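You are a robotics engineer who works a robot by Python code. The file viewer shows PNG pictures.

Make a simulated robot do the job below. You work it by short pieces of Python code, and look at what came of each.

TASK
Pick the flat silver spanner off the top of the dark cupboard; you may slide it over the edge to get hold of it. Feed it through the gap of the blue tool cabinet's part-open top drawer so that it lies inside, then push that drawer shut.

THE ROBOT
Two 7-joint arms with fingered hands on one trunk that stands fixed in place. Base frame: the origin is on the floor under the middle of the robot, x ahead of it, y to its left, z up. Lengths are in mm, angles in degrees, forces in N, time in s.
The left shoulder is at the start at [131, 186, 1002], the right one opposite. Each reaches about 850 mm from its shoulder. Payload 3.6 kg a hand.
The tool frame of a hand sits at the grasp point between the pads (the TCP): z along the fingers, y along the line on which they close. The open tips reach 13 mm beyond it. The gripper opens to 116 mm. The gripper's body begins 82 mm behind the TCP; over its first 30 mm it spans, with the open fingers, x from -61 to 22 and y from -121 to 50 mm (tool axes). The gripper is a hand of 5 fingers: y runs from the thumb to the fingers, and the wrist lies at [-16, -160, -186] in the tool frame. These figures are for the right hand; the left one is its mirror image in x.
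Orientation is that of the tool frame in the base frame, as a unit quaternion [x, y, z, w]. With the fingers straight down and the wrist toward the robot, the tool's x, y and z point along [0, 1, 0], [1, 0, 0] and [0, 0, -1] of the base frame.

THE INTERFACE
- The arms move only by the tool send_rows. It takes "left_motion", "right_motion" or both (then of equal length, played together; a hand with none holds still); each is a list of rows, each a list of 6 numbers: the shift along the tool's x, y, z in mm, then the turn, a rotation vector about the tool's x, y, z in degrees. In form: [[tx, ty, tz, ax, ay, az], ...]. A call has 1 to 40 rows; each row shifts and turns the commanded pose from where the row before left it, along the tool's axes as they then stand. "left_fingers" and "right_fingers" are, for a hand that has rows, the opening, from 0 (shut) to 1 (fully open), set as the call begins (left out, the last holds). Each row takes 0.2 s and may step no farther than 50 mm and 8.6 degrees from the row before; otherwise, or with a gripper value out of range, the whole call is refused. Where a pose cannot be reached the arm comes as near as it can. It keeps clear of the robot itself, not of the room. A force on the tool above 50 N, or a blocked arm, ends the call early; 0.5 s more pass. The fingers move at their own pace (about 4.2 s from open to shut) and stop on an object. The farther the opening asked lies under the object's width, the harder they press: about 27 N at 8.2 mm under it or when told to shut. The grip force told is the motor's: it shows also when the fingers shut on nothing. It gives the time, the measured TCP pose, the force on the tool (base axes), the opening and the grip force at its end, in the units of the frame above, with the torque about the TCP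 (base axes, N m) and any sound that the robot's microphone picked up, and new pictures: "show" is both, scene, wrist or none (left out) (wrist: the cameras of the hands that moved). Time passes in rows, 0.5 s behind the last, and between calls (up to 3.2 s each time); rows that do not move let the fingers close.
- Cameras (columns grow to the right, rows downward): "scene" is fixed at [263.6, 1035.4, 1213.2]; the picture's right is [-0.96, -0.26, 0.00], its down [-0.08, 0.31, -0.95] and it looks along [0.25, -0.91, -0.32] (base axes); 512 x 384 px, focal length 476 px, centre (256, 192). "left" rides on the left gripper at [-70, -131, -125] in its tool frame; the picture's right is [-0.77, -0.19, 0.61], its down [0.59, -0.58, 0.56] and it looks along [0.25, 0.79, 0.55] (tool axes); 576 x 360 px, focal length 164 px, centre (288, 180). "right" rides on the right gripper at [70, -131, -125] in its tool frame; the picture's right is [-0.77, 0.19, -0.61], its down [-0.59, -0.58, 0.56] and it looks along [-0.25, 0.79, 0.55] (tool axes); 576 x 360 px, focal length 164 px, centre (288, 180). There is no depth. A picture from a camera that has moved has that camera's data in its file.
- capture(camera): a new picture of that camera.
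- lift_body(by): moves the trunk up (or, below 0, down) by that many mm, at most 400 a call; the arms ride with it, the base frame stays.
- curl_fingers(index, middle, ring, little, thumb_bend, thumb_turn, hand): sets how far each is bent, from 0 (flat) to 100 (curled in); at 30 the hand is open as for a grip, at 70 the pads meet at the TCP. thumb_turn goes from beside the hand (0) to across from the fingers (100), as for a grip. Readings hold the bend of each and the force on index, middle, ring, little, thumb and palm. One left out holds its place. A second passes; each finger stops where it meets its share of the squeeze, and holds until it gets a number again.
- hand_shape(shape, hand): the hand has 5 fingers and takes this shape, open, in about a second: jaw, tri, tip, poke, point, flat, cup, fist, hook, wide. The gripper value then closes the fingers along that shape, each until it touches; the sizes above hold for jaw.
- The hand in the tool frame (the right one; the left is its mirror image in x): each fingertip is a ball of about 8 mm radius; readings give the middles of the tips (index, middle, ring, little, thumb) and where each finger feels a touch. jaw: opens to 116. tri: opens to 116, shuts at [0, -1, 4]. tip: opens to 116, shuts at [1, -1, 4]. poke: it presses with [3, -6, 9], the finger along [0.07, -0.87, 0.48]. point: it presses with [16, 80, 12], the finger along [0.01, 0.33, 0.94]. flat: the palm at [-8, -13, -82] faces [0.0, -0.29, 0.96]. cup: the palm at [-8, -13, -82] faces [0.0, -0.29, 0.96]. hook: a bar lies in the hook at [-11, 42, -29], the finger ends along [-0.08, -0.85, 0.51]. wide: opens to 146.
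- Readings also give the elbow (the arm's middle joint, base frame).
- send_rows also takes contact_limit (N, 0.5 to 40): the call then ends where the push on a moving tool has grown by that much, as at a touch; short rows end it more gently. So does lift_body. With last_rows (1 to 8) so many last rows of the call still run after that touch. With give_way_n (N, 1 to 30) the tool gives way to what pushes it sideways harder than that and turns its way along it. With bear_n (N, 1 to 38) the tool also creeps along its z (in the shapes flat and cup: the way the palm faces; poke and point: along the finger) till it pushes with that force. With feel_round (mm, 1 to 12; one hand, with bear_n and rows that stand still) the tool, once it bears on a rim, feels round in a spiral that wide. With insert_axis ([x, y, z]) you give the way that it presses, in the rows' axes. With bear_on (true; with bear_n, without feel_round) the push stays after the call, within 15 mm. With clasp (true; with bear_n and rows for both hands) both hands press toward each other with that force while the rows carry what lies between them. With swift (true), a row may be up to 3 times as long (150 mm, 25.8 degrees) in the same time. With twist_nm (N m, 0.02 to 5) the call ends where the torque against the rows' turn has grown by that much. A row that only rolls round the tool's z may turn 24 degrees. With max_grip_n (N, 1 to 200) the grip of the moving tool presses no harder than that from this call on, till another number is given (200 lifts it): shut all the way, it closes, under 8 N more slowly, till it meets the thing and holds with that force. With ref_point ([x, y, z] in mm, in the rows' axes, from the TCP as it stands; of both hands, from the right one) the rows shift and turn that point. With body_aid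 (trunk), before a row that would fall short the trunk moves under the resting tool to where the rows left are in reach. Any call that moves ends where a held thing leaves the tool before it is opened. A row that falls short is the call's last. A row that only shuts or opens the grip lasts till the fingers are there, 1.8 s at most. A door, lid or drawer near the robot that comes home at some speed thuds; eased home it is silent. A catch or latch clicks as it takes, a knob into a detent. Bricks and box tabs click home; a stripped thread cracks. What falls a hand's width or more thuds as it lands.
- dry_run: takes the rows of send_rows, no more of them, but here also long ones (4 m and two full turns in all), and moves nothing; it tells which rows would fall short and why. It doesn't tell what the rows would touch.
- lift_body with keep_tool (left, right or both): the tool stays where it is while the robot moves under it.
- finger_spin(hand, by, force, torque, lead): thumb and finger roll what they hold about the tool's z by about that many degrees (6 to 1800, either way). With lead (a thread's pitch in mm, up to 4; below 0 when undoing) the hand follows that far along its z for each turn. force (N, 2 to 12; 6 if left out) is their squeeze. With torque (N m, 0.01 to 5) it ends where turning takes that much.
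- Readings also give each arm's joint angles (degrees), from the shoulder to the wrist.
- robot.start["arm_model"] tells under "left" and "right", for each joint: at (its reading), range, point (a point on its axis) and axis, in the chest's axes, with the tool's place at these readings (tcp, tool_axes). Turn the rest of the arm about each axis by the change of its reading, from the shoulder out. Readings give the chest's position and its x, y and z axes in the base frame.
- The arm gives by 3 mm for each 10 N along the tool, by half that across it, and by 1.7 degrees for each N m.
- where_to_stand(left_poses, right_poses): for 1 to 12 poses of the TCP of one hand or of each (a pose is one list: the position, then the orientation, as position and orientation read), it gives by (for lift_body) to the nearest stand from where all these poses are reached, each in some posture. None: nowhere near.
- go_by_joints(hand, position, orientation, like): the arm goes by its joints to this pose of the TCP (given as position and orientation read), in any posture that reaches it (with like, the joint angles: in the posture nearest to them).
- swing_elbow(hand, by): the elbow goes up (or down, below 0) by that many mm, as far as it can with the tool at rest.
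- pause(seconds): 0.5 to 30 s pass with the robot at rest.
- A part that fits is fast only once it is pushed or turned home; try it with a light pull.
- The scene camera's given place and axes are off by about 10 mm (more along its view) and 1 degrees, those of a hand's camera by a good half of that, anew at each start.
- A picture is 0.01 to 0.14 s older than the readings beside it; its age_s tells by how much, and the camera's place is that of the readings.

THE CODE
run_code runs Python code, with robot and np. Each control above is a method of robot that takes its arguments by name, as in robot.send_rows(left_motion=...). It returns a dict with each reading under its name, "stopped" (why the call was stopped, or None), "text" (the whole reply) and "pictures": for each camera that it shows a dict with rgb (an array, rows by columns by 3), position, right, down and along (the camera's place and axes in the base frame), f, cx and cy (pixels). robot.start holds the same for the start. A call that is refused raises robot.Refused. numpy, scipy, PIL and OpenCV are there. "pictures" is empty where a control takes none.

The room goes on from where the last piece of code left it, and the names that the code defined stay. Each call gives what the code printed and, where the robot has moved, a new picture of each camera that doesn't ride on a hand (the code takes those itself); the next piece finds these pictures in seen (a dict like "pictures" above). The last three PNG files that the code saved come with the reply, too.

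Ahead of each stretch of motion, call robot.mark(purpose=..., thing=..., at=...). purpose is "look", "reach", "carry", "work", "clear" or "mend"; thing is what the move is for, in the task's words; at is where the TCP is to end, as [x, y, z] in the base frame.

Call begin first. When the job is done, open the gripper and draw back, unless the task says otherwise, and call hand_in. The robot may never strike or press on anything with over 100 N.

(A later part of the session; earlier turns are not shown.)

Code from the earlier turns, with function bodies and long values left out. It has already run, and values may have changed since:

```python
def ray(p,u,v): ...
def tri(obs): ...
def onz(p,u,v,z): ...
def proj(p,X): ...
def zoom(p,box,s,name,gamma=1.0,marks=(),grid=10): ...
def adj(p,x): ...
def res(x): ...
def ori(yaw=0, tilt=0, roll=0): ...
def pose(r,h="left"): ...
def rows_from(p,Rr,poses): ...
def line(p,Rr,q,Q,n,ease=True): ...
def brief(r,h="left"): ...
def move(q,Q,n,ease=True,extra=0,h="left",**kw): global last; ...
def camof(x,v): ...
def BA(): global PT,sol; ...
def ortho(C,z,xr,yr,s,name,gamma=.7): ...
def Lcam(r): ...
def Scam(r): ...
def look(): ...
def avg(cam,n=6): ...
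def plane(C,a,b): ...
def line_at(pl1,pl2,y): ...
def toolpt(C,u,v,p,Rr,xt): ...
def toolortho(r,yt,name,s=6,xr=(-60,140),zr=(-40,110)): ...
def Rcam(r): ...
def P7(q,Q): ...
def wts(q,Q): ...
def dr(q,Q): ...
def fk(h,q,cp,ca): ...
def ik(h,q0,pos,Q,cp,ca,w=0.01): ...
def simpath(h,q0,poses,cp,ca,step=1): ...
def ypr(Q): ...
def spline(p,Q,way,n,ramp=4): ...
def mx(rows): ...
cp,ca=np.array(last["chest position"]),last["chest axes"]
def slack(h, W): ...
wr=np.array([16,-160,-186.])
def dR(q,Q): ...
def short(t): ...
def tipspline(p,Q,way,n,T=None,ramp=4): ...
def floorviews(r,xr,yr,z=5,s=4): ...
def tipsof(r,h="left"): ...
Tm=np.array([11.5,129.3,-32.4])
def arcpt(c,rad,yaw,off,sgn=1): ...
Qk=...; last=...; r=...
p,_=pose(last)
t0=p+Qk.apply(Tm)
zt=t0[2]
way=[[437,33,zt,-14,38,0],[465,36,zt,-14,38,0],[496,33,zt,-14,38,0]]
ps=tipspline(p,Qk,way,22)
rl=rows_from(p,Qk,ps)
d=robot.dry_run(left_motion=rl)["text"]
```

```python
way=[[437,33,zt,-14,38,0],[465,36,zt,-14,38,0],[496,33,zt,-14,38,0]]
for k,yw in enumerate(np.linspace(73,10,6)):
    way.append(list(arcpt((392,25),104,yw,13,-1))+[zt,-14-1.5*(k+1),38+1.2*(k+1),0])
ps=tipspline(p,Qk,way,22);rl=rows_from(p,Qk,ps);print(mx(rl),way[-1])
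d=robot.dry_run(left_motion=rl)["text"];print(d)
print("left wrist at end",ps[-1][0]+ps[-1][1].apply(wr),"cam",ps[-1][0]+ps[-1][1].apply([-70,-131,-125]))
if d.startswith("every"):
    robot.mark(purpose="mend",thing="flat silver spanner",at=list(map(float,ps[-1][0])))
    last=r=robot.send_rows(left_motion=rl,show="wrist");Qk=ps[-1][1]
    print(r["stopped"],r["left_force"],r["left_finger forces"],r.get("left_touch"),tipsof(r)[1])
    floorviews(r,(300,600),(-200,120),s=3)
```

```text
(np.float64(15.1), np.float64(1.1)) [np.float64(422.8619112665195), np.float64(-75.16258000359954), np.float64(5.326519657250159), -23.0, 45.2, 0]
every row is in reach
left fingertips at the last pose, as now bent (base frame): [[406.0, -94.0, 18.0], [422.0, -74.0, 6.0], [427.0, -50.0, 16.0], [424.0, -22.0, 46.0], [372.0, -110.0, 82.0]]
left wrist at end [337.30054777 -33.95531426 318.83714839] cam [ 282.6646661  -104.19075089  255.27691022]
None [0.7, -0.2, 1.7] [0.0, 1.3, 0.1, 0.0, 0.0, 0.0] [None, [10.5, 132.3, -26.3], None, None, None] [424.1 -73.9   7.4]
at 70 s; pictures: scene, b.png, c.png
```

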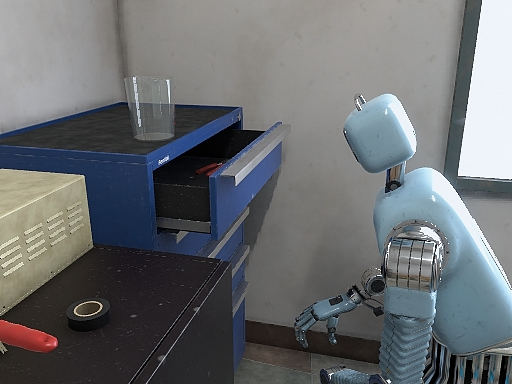

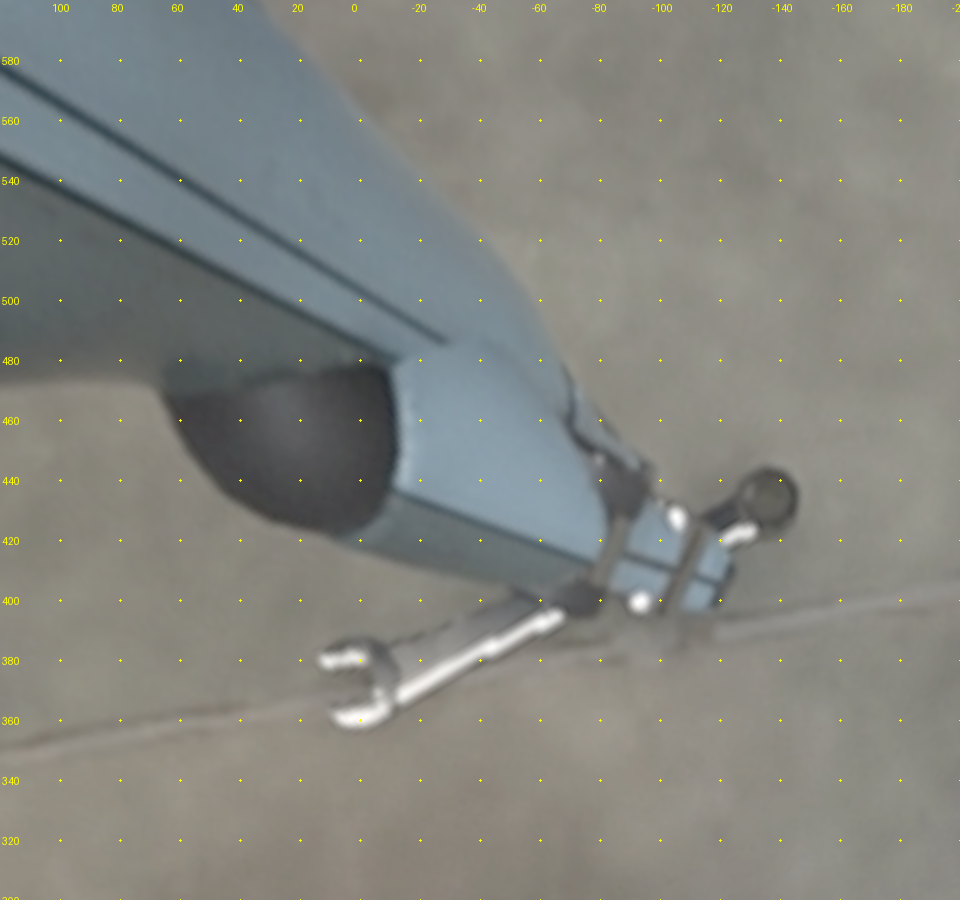

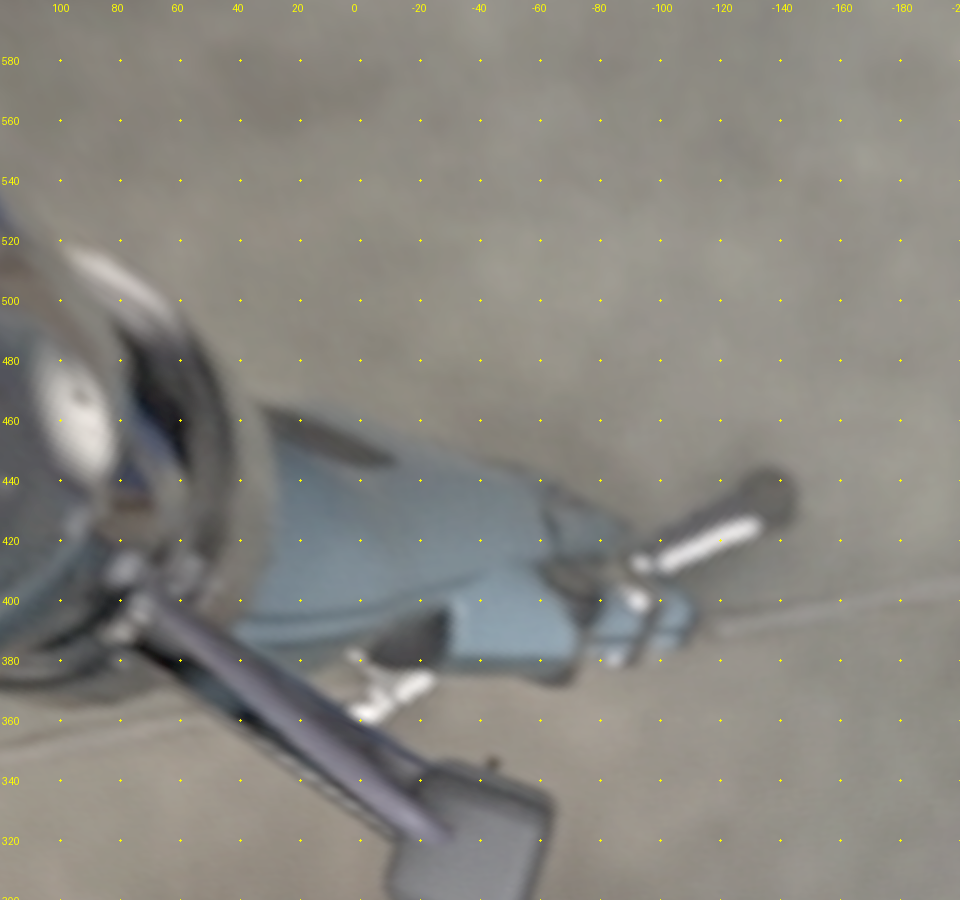

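```python
pl_,_=pose(last);pr_,Qr_=pose(last,"right")
ring=np.array([413,-144.]);yw=15.6;u=np.array([-np.sin(np.radians(yw)),np.cos(np.radians(yw))]);n=np.array([u[1],-u[0]])
ringU=ring+u*45+[25,0]
Bp=ringU+u*66
wayR=[(pr_,Qr_),(np.r_[ring,60],ori(15,0)),(np.r_[ring,12],ori(15,0)),(np.r_[ringU,83],ori(15,0,-10)),(np.r_[ringU,83],ori(15,0,-10)),(np.r_[ringU,83],ori(15,0,-10)),(np.r_[ringU,55],ori(15,0,0))]
wayL=[([420,90,110],ori(5,29,-18))]*4+[(np.r_[Bp+n*25,22],ori(12,29,-18)),(np.r_[Bp-n*12,22],ori(12,29,-18)),(np.r_[Bp-n*12+u*6,42],ori(12,29,-8))]
print(ringU,Bp)
print(robot.dry_run(left_motion=rows_from(pl_,Qk,wayL),right_motion=rows_from(pr_,Qr_,wayR))["text"])
for (a,A),(b,B) in list(zip(wayR,wayL))[4:]:
    print("Bcam in A",A.inv().apply(b+B.apply([-70,-131,-125])-a).round(),"Acam in B",B.inv().apply(a+A.apply([70,-131,-125])-b).round(),"wrists",np.linalg.norm(a+A.apply([-16,-160,-186])-b-B.apply(wr)).round())
tc=[pl_+Qk.apply([-70+dx,-131+dy,-125+dz]) for dx,dy,dz in((0,0,0),(-20,0,0),(20,0,0),(0,-20,0),(0,20,0))]
zoom(Rcam(last),(0,60,400,360),3,"a.png",0.6,grid=50,marks=tc)
```

```text
[ 425.89860807 -100.65768449] [408.14989991 -37.08895509]
every row is in reach
left fingertips at the last pose, as now bent (base frame): [[511.0, -26.0, 19.0], [517.0, -1.0, 5.0], [504.0, 22.0, 11.0], [477.0, 45.0, 32.0], [475.0, -54.0, 77.0]]
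right fingertips at the last pose, as now bent (base frame): [[464.0, -79.0, 49.0], [469.0, -98.0, 50.0], [474.0, -114.0, 54.0], [481.0, -130.0, 71.0], [383.0, -111.0, 49.0]]
Bcam in A [  33.  -30. -133.] Acam in B [ -38. -218.  -72.] wrists 200.0
Bcam in A [  33.  -67. -133.] Acam in B [ -35. -187.  -90.] wrists 176.0
Bcam in A [  29.  -69. -168.] Acam in B [ -27. -169.  -61.] wrists 176.0
at 70 s; pictures: scene, a.png
```

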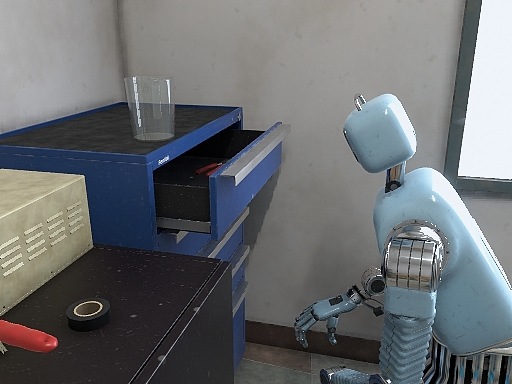

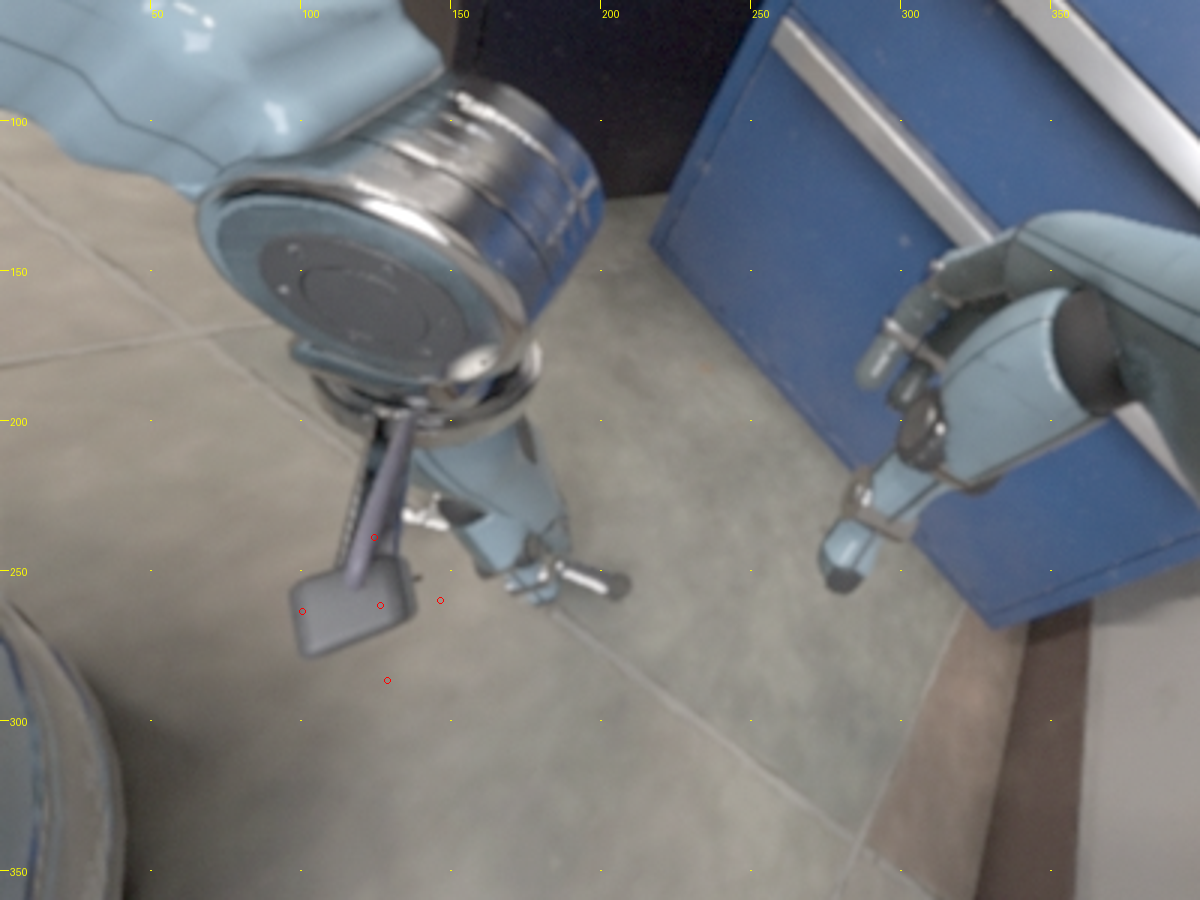

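```python
robot.mark(purpose="mend",thing="flat silver spanner",at=[414,-144,13])
last=robot.hand_shape(shape="tri",hand="right")
pl_,_=pose(last);pr_,Qr_=pose(last,"right")
psL=line(pl_,Qk,pl_+[-9,-11,0],Qk,3)
psL+=spline(*psL[-1],[list(psL[-1][0]+[8,5,20])+[-22,44,0],[420,80,100,5,29,-20]],15)
QA=ori(15,0);QB=psL[-1][1]
psR=[(pr_,Qr_)]*9+line(pr_,Qr_,[414,-144,45],QA,15)
psL+=[psL[-1]]*(len(psR)-len(psL))
rl,rr=rows_from(pl_,Qk,psL),rows_from(pr_,Qr_,psR);print(mx(rl),mx(rr))
d=robot.dry_run(left_motion=rl,right_motion=rr)["text"];print(d)
if d.startswith("every"):
    last=r=robot.send_rows(left_motion=rl,right_motion=rr,right_fingers=0.3,show="wrist");brief(r,"right")
    print(tipsof(r,"right"),r["chest position"])
    floorviews(r,(340,500),(-200,40),z=9,s=5)
```

```text
(np.float64(19.2), np.float64(5.0)) (np.float64(30.3), np.float64(0.5))
every row is in reach
left fingertips at the last pose, as now bent (base frame): [[537.0, 70.0, 81.0], [545.0, 90.0, 63.0], [535.0, 115.0, 63.0], [511.0, 145.0, 78.0], [496.0, 59.0, 141.0]]
right fingertips at the last pose, as now bent (base frame): [[474.0, -117.0, 40.0], [479.0, -135.0, 40.0], [396.0, -174.0, 91.0], [396.0, -185.0, 100.0], [349.0, -160.0, 41.0]]
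stopped: None t 75.9
  right_position [412.2, -142.2, 43.8]
  right_orientation [0.608, 0.794, 0.001, -0.001]
  right_force [-0.6, -0.3, -0.6]
  right_torque [-0.02, 0.02, 0.0]
  right_gripper_width 34.4
  right_grasp_force 0.1
  right_shape tri
  right_bend [58.0, 58.0, 95.0, 96.0, 58.0, 100.0]
  right_finger forces [0.0, 0.1, 0.1, 0.1, 0.0, 0.1]
  right_fingertips [[8.9, 25.3, 4.9], [-9.9, 25.4, 4.1], [-25.6, -26.6, -51.3], [-37.4, -28.3, -59.6], [-0.3, -25.4, 3.7]]
  right_joint angles [18.8, 11.3, -16.3, 50.3, 14.5, 15.2, -5.1]
  right_elbow [139.0, -236.3, 493.2]
[[ 434.3 -127.    38.9]
 [ 439.3 -145.1   39.7]
 [ 393.2 -174.    95. ]
 [ 394.7 -185.9  103.3]
 [ 387.8 -149.1   40.1]] [168.6, 0.5, 807.5]
at 76 s; pictures: scene, b.png, c.png
```

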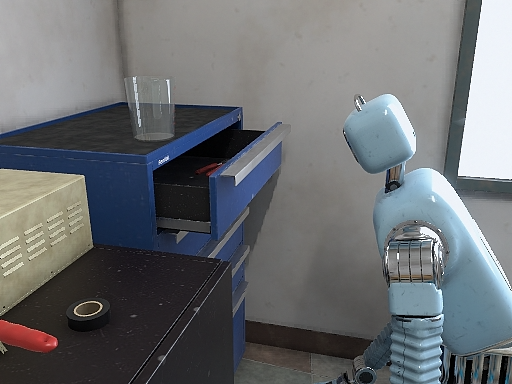

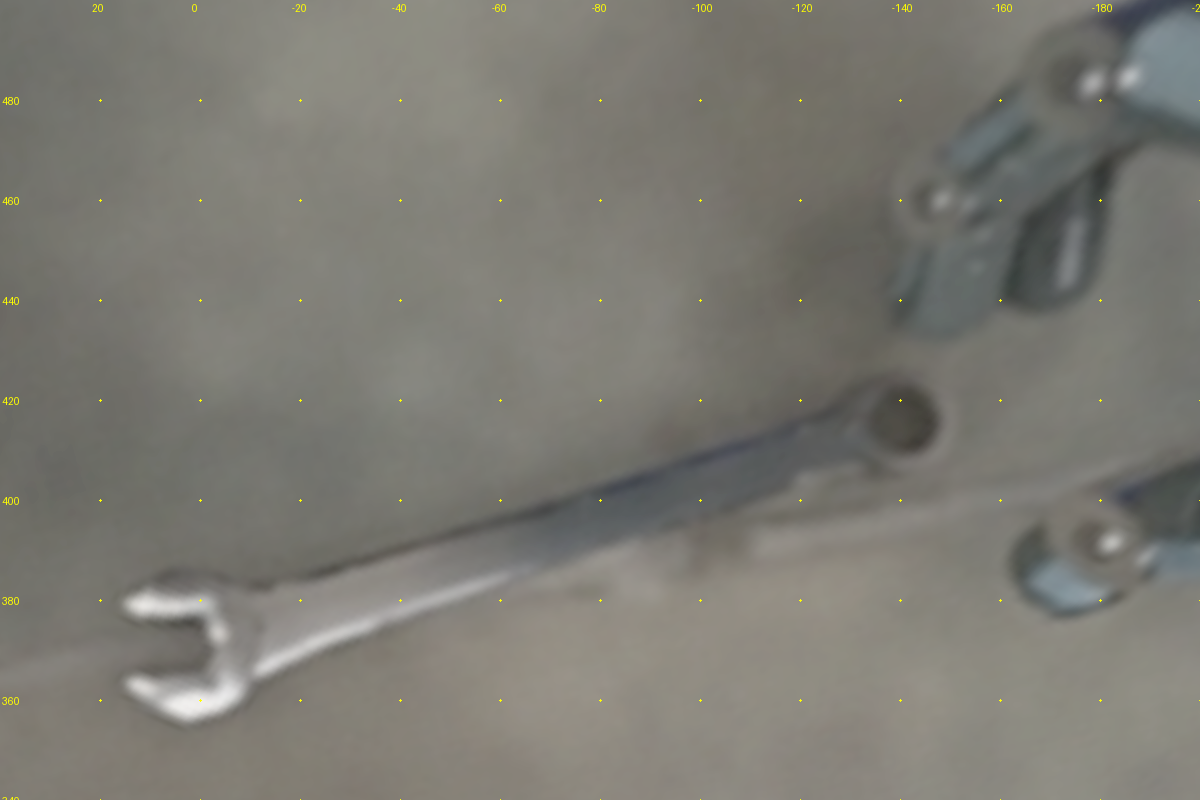

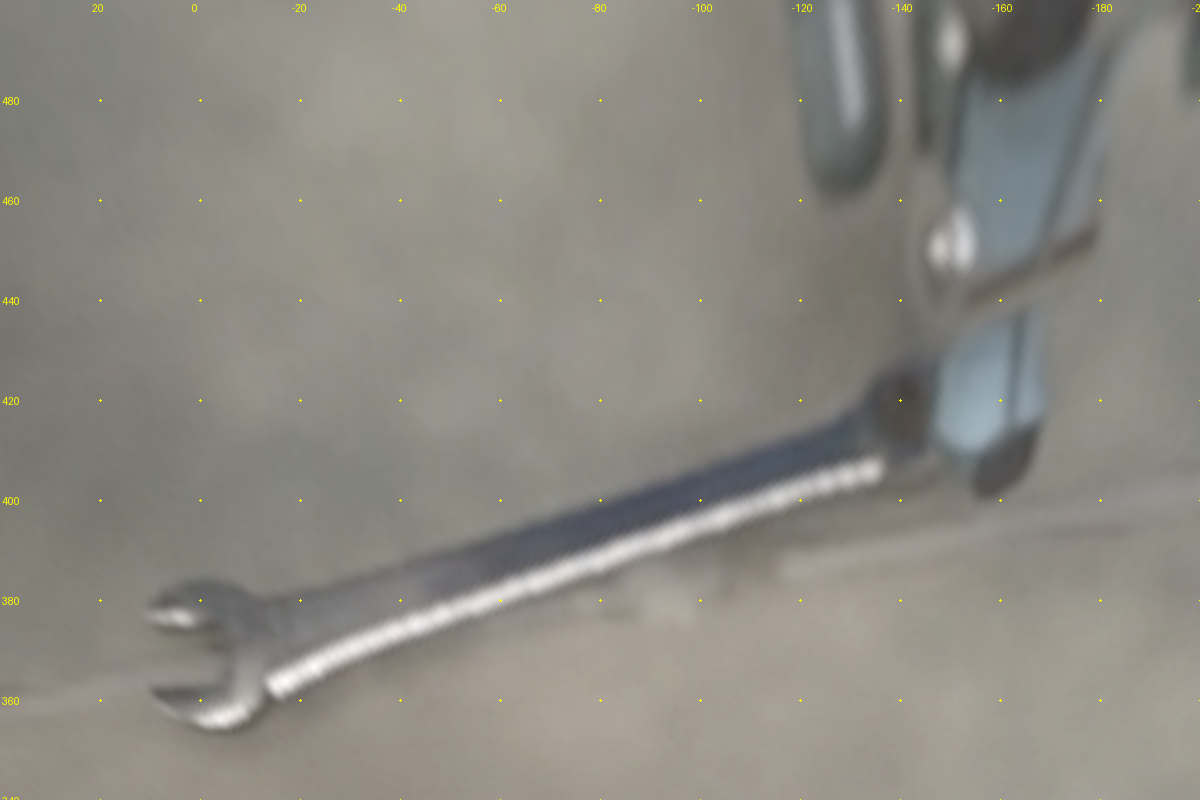

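```python
pr_,_=pose(last,"right");QA2=ori(15,-1.5)
ps=line(pr_,QA,[415.5,-141.3,21],QA2,5,ease=False);ps+=line(*ps[-1],[415.5,-141.3,10.5],QA2,7,ease=False)
rr=rows_from(pr_,QA,ps);d=robot.dry_run(right_motion=rr)["text"];print(d)
print(slack("right",ps[-1][0]+[0,0,2]+QA2.apply([-16,-160,-186])),slack("right",ps[-1][0]+[0,0,2]+QA.apply([-16,-160,-186])))
```

```text
every row is in reach
right fingertips at the last pose, as now bent (base frame): [[439.0, -126.0, 7.0], [444.0, -145.0, 8.0], [397.0, -173.0, 61.0], [397.0, -185.0, 70.0], [392.0, -148.0, 7.0]]
(np.float64(0.8), array([ 40.,  10., -80.,  11.]), array([ 197., -191.,  793.])) (np.float64(4.5), array([ 41.,  10., -81.,  11.]), array([ 197., -191.,  793.]))
at 76 s; pictures: scene
```

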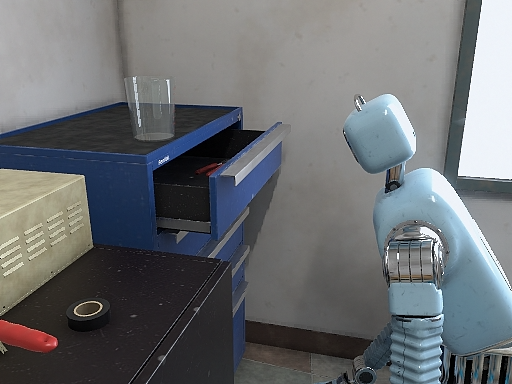

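```python
QA2=ori(15,-0.8)
ps=line(pr_,QA,[415.5,-141.3,21],QA2,5,ease=False);ps+=line(*ps[-1],[415.5,-141.3,10.5],QA2,8,ease=False)
last=r=robot.send_rows(right_motion=rows_from(pr_,QA,ps),contact_limit=2.5,show="wrist");brief(r,"right")
print(tipsof(r,"right"),ypr(pose(r,"right")[1]))
floorviews(r,(360,480),(-200,-60),z=9,s=8)
```

```text
stopped: stopped in row 13 (right hand): the force on the tool changed by as much as was asked; the commanded pose now lies on the row's line, as far along as the tool got t 79.2
  right_position [415.8, -140.3, 13.0]
  right_orientation [0.607, 0.794, 0.008, 0.004]
  right_force [-0.1, -0.6, 0.7]
  right_torque [0.01, -0.01, 0.0]
  right_gripper_width 34.3
  right_grasp_force 0.0
  right_shape tri
  right_bend [58.0, 58.0, 95.0, 96.0, 58.0, 100.0]
  right_finger forces [0.2, 0.0, 0.0, 0.1, 0.0, 0.0]
  right_fingertips [[9.9, 24.8, 4.9], [-9.9, 25.4, 4.1], [-25.6, -26.6, -51.3], [-37.4, -28.3, -59.6], [-0.3, -25.4, 3.7]]
  right_joint angles [31.3, 8.3, -19.4, 22.4, 14.3, 31.4, -0.2]
  right_elbow [202.5, -207.5, 483.6]
[[ 437.2 -124.2    8.6]
 [ 443.  -143.2    9.3]
 [ 396.  -172.4   63.7]
 [ 397.3 -184.3   72. ]
 [ 391.4 -147.2    8.9]] [15.20705316 -1.00721387  0.19271364]
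at 79 s; pictures: scene, b.png, c.png
```

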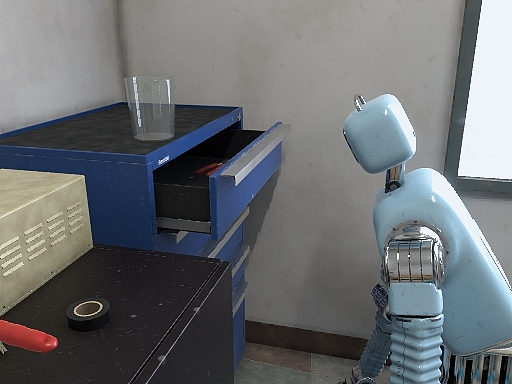

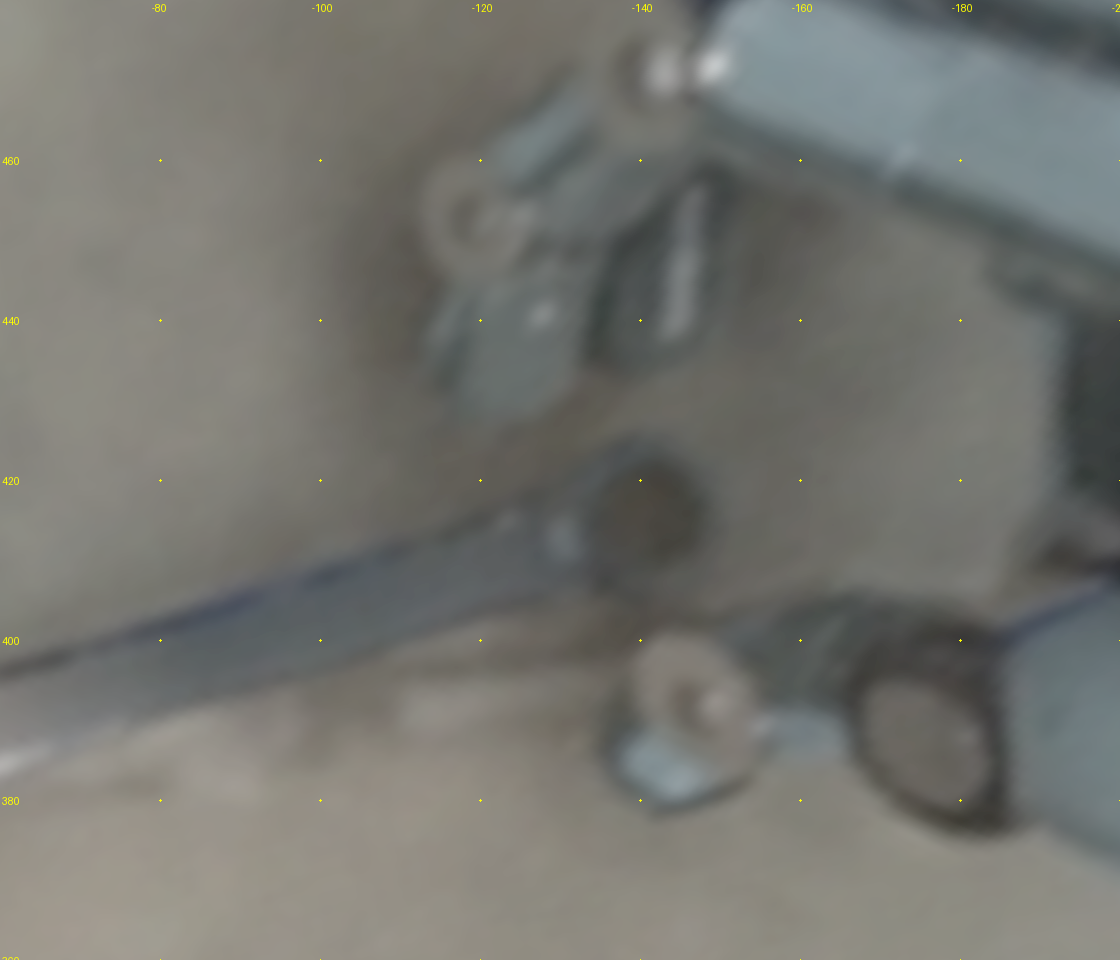

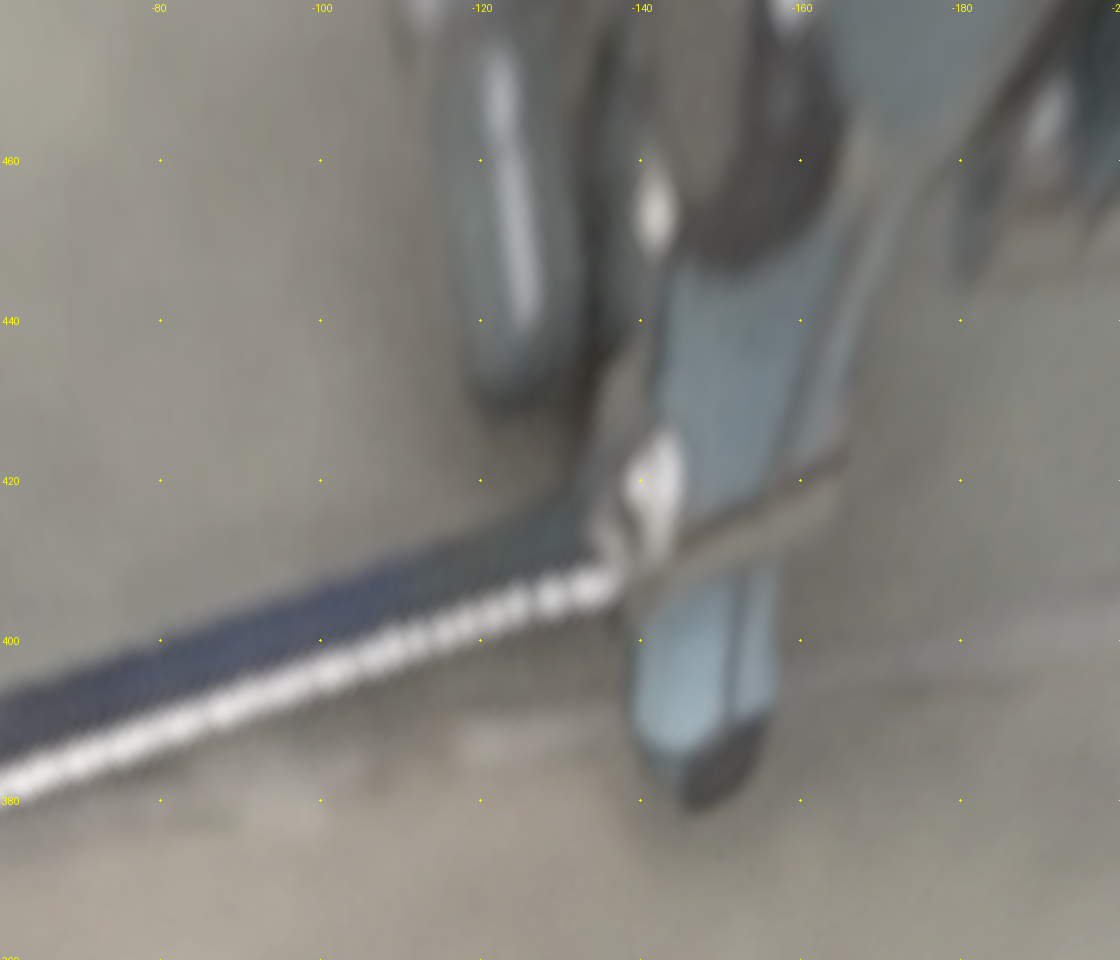

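```python
last=r=robot.send_rows(right_motion=[[-2.7,0,0.2,0,0,0]]+[[0]*6]*5,right_fingers=0.0,max_grip_n=7.5,show="wrist");brief(r,"right")
print(tipsof(r,"right"))
floorviews(r,(360,480),(-200,-60),z=9,s=8)
```

```text
stopped: None t 80.8
  right_position [417.3, -144.3, 14.3]
  right_orientation [0.609, 0.793, 0.004, -0.001]
  right_force [-5.3, -0.9, 20.0]
  right_mean force [-2.2, -0.59, 11.18]
  right_torque [-0.09, 0.55, -0.01]
  right_gripper_width 10.0
  right_grasp_force 7.3
  right_shape tri
  right_bend [67.0, 67.0, 98.0, 99.0, 64.0, 100.0]
  right_finger forces [3.8, 2.2, 0.0, 0.0, 25.4, 0.0]
  right_fingertips [[10.0, 12.4, 5.2], [-9.8, 12.6, 4.8], [-26.3, -26.9, -56.8], [-37.1, -29.2, -65.9], [0.6, -16.5, 3.9]]
  right_touch [[7.1, 7.6, 5.0], [-5.0, 7.9, 7.2], None, None, [2.4, -19.9, 12.1]]
  right_joint angles [30.6, 9.0, -19.6, 24.6, 14.2, 29.4, 0.2]
  right_elbow [200.6, -212.2, 482.6]
[[ 426.7 -131.4    9.2]
 [ 432.  -150.5    9.5]
 [ 397.9 -177.1   70.8]
 [ 398.4 -188.2   79.8]
 [ 401.2 -147.9   10.3]]
at 81 s; pictures: scene, b.png, c.png
```

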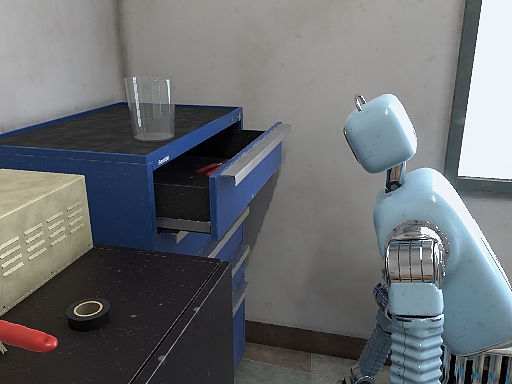

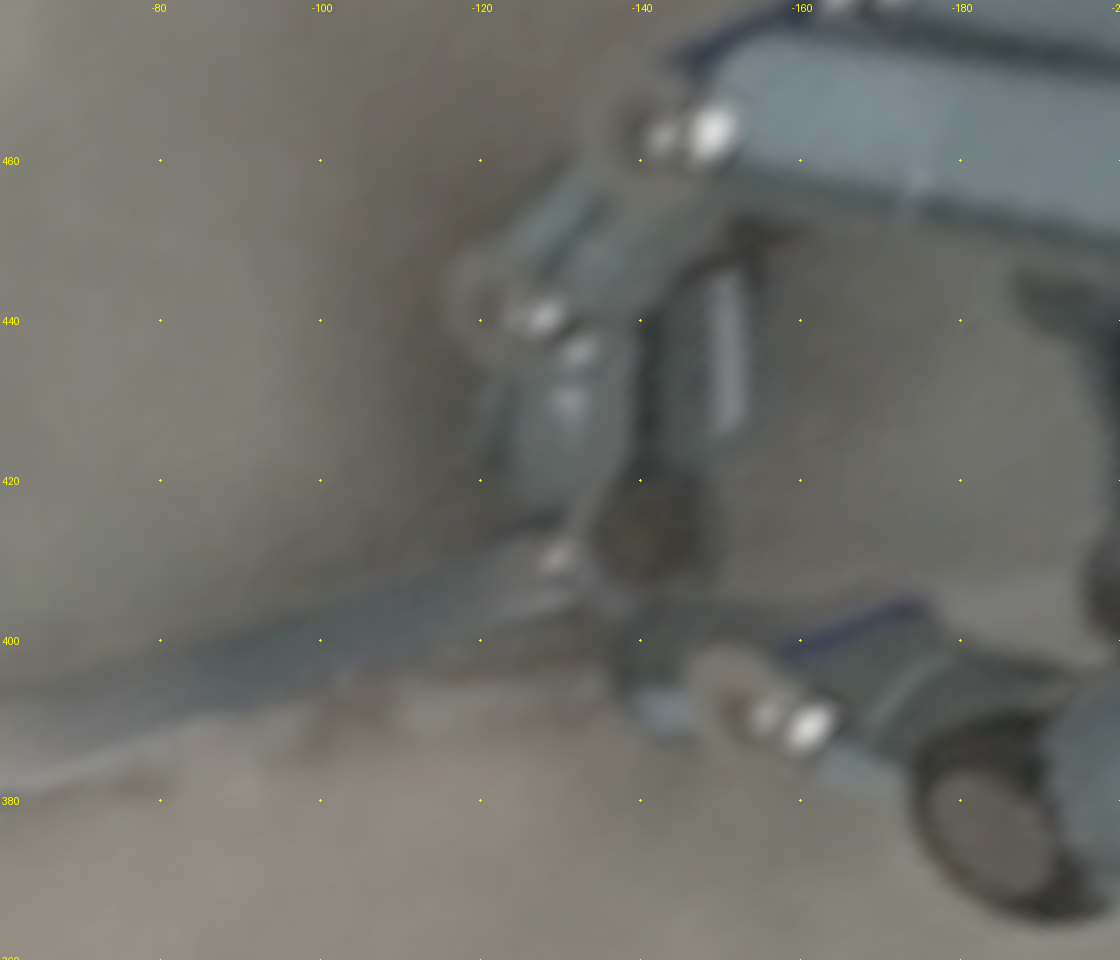

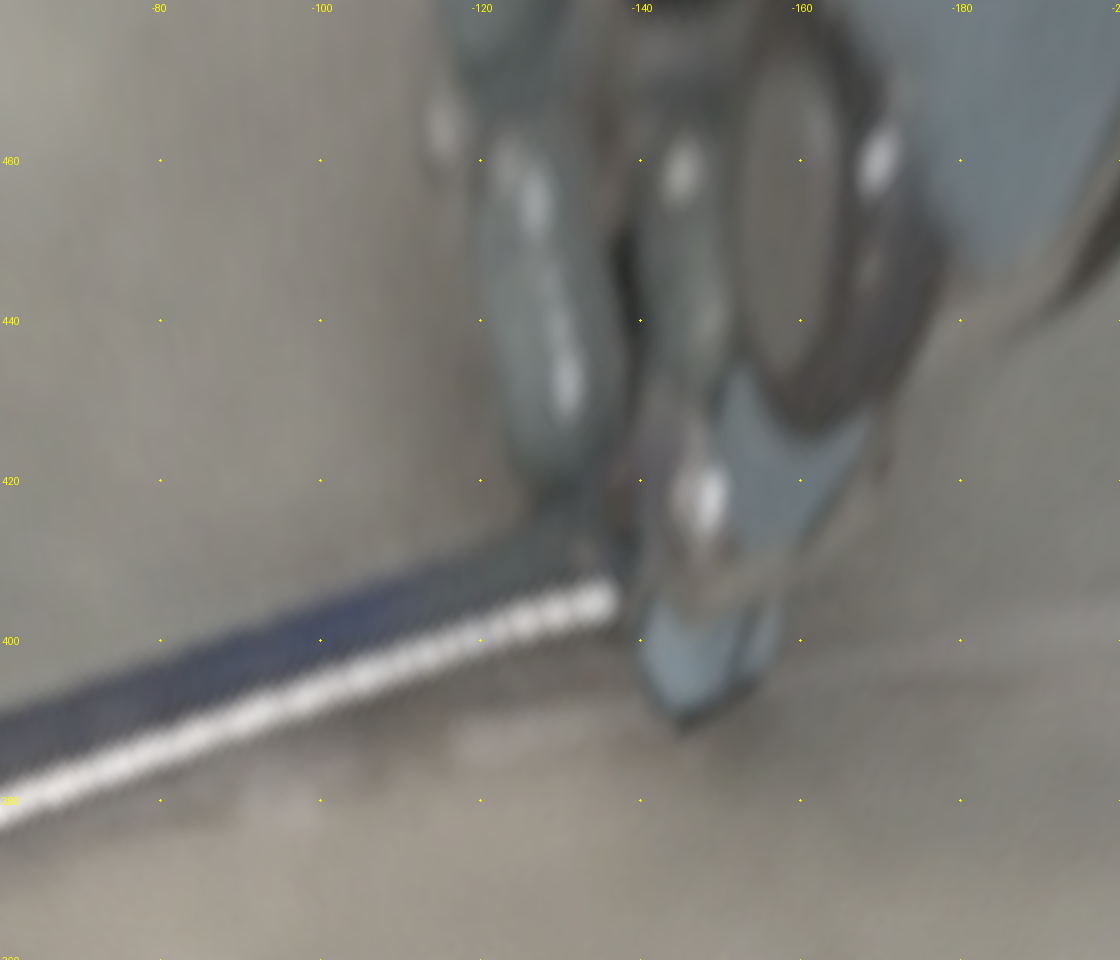

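```python
pr_,_=pose(last,"right");QA3=ori(15,-0.8,-3)
ps=[(pr_+[0,0,d],ori(15,-0.8,-3*k)) for d,k in((1.5,0),(3,0),(5,0),(7,.2),(10,.6),(13,1))]
last=r=robot.send_rows(right_motion=rows_from(pr_,QA2,ps),show="wrist");brief(r,"right")
print(tipsof(r,"right"))
floorviews(r,(340,480),(-200,40),z=5,s=5)
```

```text
stopped: None t 82.3
  right_position [416.0, -144.7, 26.2]
  right_orientation [0.608, 0.793, -0.008, 0.024]
  right_force [-0.2, -0.1, -0.1]
  right_torque [-0.01, 0.01, -0.01]
  right_gripper_width 10.0
  right_grasp_force 7.3
  right_shape tri
  right_bend [67.0, 68.0, 100.0, 100.0, 65.0, 100.0]
  right_finger forces [5.3, 3.2, 0.1, 0.0, 7.4, 0.0]
  right_fingertips [[10.2, 13.2, 4.4], [-9.0, 11.2, 3.3], [-26.6, -24.6, -64.0], [-37.7, -26.6, -71.7], [0.6, -16.5, 3.9]]
  right_touch [[7.4, 7.9, 5.3], [-4.1, 7.9, 8.0], None, None, [1.3, -10.3, 4.2]]
  right_joint angles [24.2, 8.5, -14.7, 37.4, 14.4, 23.4, -8.2]
  right_elbow [163.0, -221.7, 482.3]
[[ 426.2 -131.6   21.5]
 [ 429.2 -150.6   23.5]
 [ 397.3 -174.1   91. ]
 [ 398.  -185.    99.2]
 [ 400.  -148.6   22. ]]
at 82 s; pictures: scene, b.png, c.png
```

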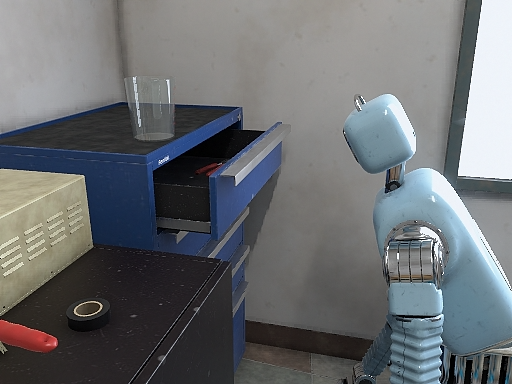

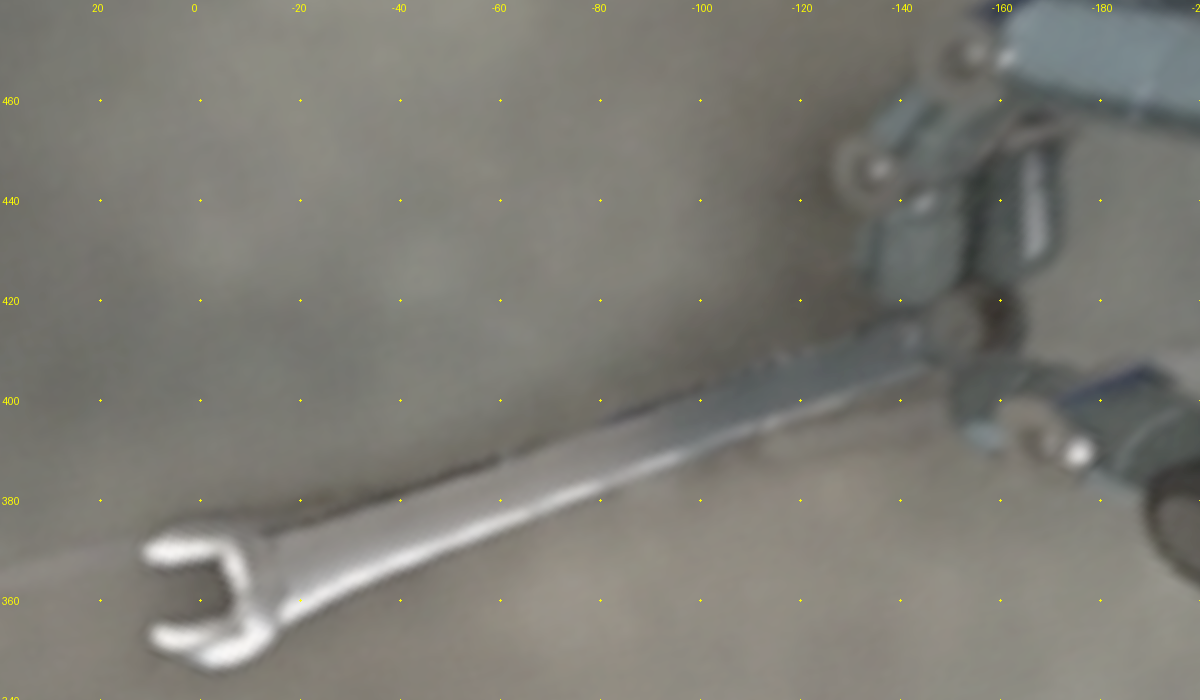

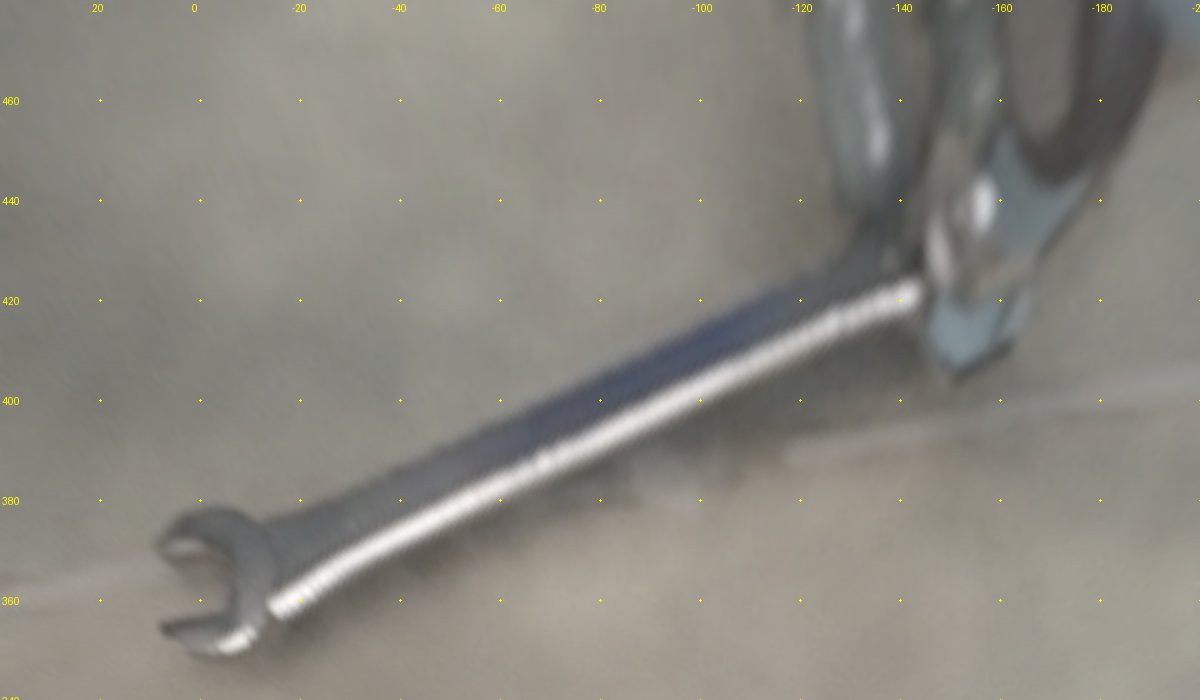

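```python
last=r=robot.curl_fingers(index=72,middle=72,ring=72,little=100,thumb_bend=30,thumb_turn=100,hand="left")
brief(r);print(r["right_finger forces"],r.get("right_touch"))
def handpts(h):
    s=[]
    def cap(a,b,rad,n=5):
        for k in np.linspace(0,1,n):s.append(np.r_[np.array(a)+(np.array(b)-np.array(a))*k,rad])
    for x in(-9,9,28):
        cap([x,3,4],[x,24,-2],9,3);cap([x,24,-2],[x,44,-34],10,4);cap([x,44,-34],[x,14,-92],10,6)
    for x in(-3,18,40):cap([x,5,-96],[x*.6+3,-85,-120],18,7)
    cap([-5,-50,-88],[0,-35,-52],16,4);cap([0,-35,-52],[0,-16 if h=="right" else -67,4],12,5)
    cap([16,-100,-132],[16,-150,-177],33,4);s.append([16,-160,-186,50])
    cap([-15,-135,-155],[-70,-139,-131],6,5);s.append([-72,-139,-131,19])
    s=np.array(s,float)
    if h=="right":s[:,0]*=-1
    return s
HL,HR=handpts("left"),handpts("right")
def clear(a,A,b,B):
    PA=a+A.apply(HR[:,:3]);PB=b+B.apply(HL[:,:3])
    D=np.linalg.norm(PA[:,None]-PB[None],axis=2)-HR[:,3:4]-HL[:,3][None]
    i,j=np.unravel_index(D.argmin(),D.shape);return D.min().round(1),HR[i,:3].round(),HL[j,:3].round()
yw=20.5;u=np.array([-np.sin(np.radians(yw)),np.cos(np.radians(yw)),0]);n=np.array([u[1],-u[0],0]);phi=np.radians(27)
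rc=np.array([440,-95,76.5]);ax=u*np.cos(phi)+[0,0,-np.sin(phi)]
for ra in(-10,-15,-20):
  for yb,tb,rb in((20,29,-25),(10,29,-25),(10,29,-30),(5,29,-30),(10,35,-30)):
    A=ori(15,-.8,ra);a=rc-A.apply([0,-1,9]);B=ori(yb,tb,rb)
    b=rc+ax*100-B.apply([28,7,-15])
    print(ra,(yb,tb,rb),b.round(),[clear(a,A,b+n*k,B)[0] for k in(40,20,0)],clear(a,A,b,B)[1:],slack("left",b+n*35+B.apply(wr))[0])
```

```text
stopped: None t 83.6
  left_position [419.8, 79.4, 99.5]
  left_orientation [0.676, 0.674, -0.295, -0.043]
  left_force [0.2, -0.5, 0.4]
  left_mean force [-0.16, -0.37, 0.04]
  left_torque [-0.01, 0.02, -0.01]
  left_gripper_width 70.7
  left_grasp_force 0.1
  left_shape fingers
  left_bend [12.0, 11.0, 12.0, 19.0, 76.0, 11.0]
  left_finger forces [0.0, 0.0, 0.0, 0.1, 0.0, 0.1]
  left_fingertips [[-23.1, 96.2, -11.9], [5.4, 109.1, -8.9], [32.1, 98.8, -11.4], [63.9, 72.8, -27.5], [-65.0, 33.6, -53.5]]
  left_joint angles [22.8, 23.4, -29.7, 78.1, 19.0, -30.8, 37.9]
  left_elbow [164.4, 294.5, 502.9]
[5.3, 3.2, 0.0, 0.0, 7.3, 0.0] [[6.5, 8.3, 4.8], [-4.6, 7.0, 8.4], None, None, [0.6, -9.7, 4.0]]
-10 (20, 29, -25) [406. -44.  34.] [np.float64(24.1), np.float64(19.4), np.float64(10.0)] (array([ -16., -100., -132.]), array([ -72., -139., -131.])) 19.0
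-10 (10, 29, -25) [401. -43.  34.] [np.float64(33.6), np.float64(29.3), np.float64(20.5)] (array([ -16., -100., -132.]), array([ -72., -139., -131.])) 18.9
-10 (10, 29, -30) [401. -43.  37.] [np.float64(45.0), np.float64(41.3), np.float64(29.4)] (array([  72., -139., -131.]), array([ -72., -139., -131.])) 15.1
-10 (5, 29, -30) [398. -42.  37.] [np.float64(45.5), np.float64(38.5), np.float64(30.3)] (array([  72., -139., -131.]), array([ -72., -139., -131.])) 13.8
-10 (10, 35, -30) [400. -42.  38.] [np.float64(44.6), np.float64(42.0), np.float64(35.3)] (array([ 9., 24., -2.]), array([ -9.,  38., -46.])) 13.7
-15 (20, 29, -25) [406. -44.  34.] [np.float64(18.2), np.float64(12.2), np.float64(-0.5)] (array([ -16., -100., -132.]), array([ -72., -139., -131.])) 19.0
-15 (10, 29, -25) [401. -43.  34.] [np.float64(26.5), np.float64(19.9), np.float64(9.4)] (array([ -16., -100., -132.]), array([ -72., -139., -131.])) 18.9
-15 (10, 29, -30) [401. -43.  37.] [np.float64(41.4), np.float64(35.4), np.float64(26.2)] (array([ -16., -100., -132.]), array([ -72., -139., -131.])) 15.1
-15 (5, 29, -30) [398. -42.  37.] [np.float64(44.3), np.float64(37.4), np.float64(30.9)] (array([ 9., 24., -2.]), array([ -9.,  38., -46.])) 13.8
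-15 (10, 35, -30) [400. -42.  38.] [np.float64(43.8), np.float64(40.8), np.float64(34.1)] (array([ 9., 24., -2.]), array([ -9.,  38., -46.])) 13.7
-20 (20, 29, -25) [406. -44.  34.] [np.float64(14.4), np.float64(4.9), np.float64(-9.5)] (array([ -16., -100., -132.]), array([ -72., -139., -131.])) 19.0
-20 (10, 29, -25) [401. -43.  34.] [np.float64(21.1), np.float64(11.1), np.float64(-0.7)] (array([ -16., -100., -132.]), array([ -72., -139., -131.])) 18.9
-20 (10, 29, -30) [401. -43.  37.] [np.float64(34.8), np.float64(25.7), np.float64(15.5)] (array([ -16., -100., -132.]), array([ -72., -139., -131.])) 15.1
-20 (5, 29, -30) [398. -42.  37.] [np.float64(40.0), np.float64(31.2), np.float64(21.4)] (array([ -16., -100., -132.]), array([ -72., -139., -131.])) 13.8
-20 (10, 35, -30) [400. -42.  38.] [np.float64(43.1), np.float64(37.7), np.float64(26.2)] (array([ -16., -100., -132.]), array([ -72., -139., -131.])) 13.7
at 84 s; pictures: scene
```

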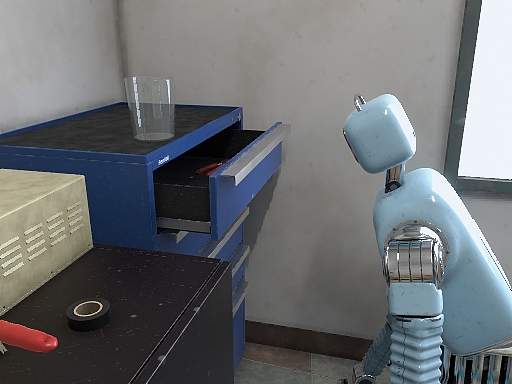

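```python
pr_,_=pose(last,"right");QA4=ori(15,-0.8,-16)
rc=np.array([428,-100,76.5]);a=rc-QA4.apply([0,-1,9])
rr=rows_from(pr_,QA3,line(pr_,QA3,a,QA4,16))
pl_,_=pose(last);QB2=ori(10,29,-30);b=rc+ax*100-QB2.apply([28,7,-15])
rl=[[0.]*6]*16+rows_from(pl_,QB,[(b+n*40+[0,0,50],QB2),(b+n*40,QB2),(b,QB2)])
d=robot.dry_run(right_motion=rr+[[0.]*6]*3,left_motion=rl)["text"];print(d)
if "right hand would" not in d:
    robot.mark(purpose="mend",thing="flat silver spanner",at=list(map(float,a)))
    last=r=robot.send_rows(right_motion=rr,show="wrist");brief(r,"right");print(r["left_bend"])
    r["pictures"]["left"]=robot.capture(camera="left")["pictures"]["left"]
    zoom(r["pictures"]["left"],(200,0,576,330),3,"b.png",0.6,grid=20);zoom(r["pictures"]["right"],(0,30,376,360),3,"c.png",0.6,grid=20)
```

```text
every row is in reach
left fingertips at the last pose, as now bent (base frame): [[484.0, -69.0, 17.0], [489.0, -48.0, -5.0], [478.0, -22.0, -12.0], [456.0, 16.0, -5.0], [451.0, -78.0, 96.0]]
right fingertips at the last pose, as now bent (base frame): [[440.0, -85.0, 79.0], [443.0, -103.0, 84.0], [406.0, -111.0, 154.0], [407.0, -121.0, 164.0], [413.0, -102.0, 81.0]]
stopped: stopped in row 9 (right hand): the held thing left the tool; the commanded pose is now the measured one t 86.7
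  right_position [424.2, -117.4, 58.0]
  right_orientation [0.606, 0.791, -0.05, 0.074]
  right_force [0.4, 0.5, 0.0]
  right_torque [0.01, 0.05, 0.0]
  right_gripper_width 9.0
  right_grasp_force 0.0
  right_shape tri
  right_bend [71.0, 71.0, 96.0, 97.0, 63.0, 100.0]
  right_finger forces [0.0, 0.1, 0.0, 0.0, 0.1, 0.1]
  right_fingertips [[9.3, 5.8, 4.2], [-9.7, 5.6, 4.3], [-25.4, -27.3, -53.4], [-37.6, -29.3, -61.1], [0.2, -11.0, 3.2]]
  right_joint angles [23.1, 17.1, -42.2, 56.2, 88.8, 30.3, -67.3]
  right_elbow [158.6, -255.5, 489.7]
[55.0, 50.0, 48.0, 62.0, 37.0, 45.0]
at 87 s; pictures: scene, b.png, c.png
```

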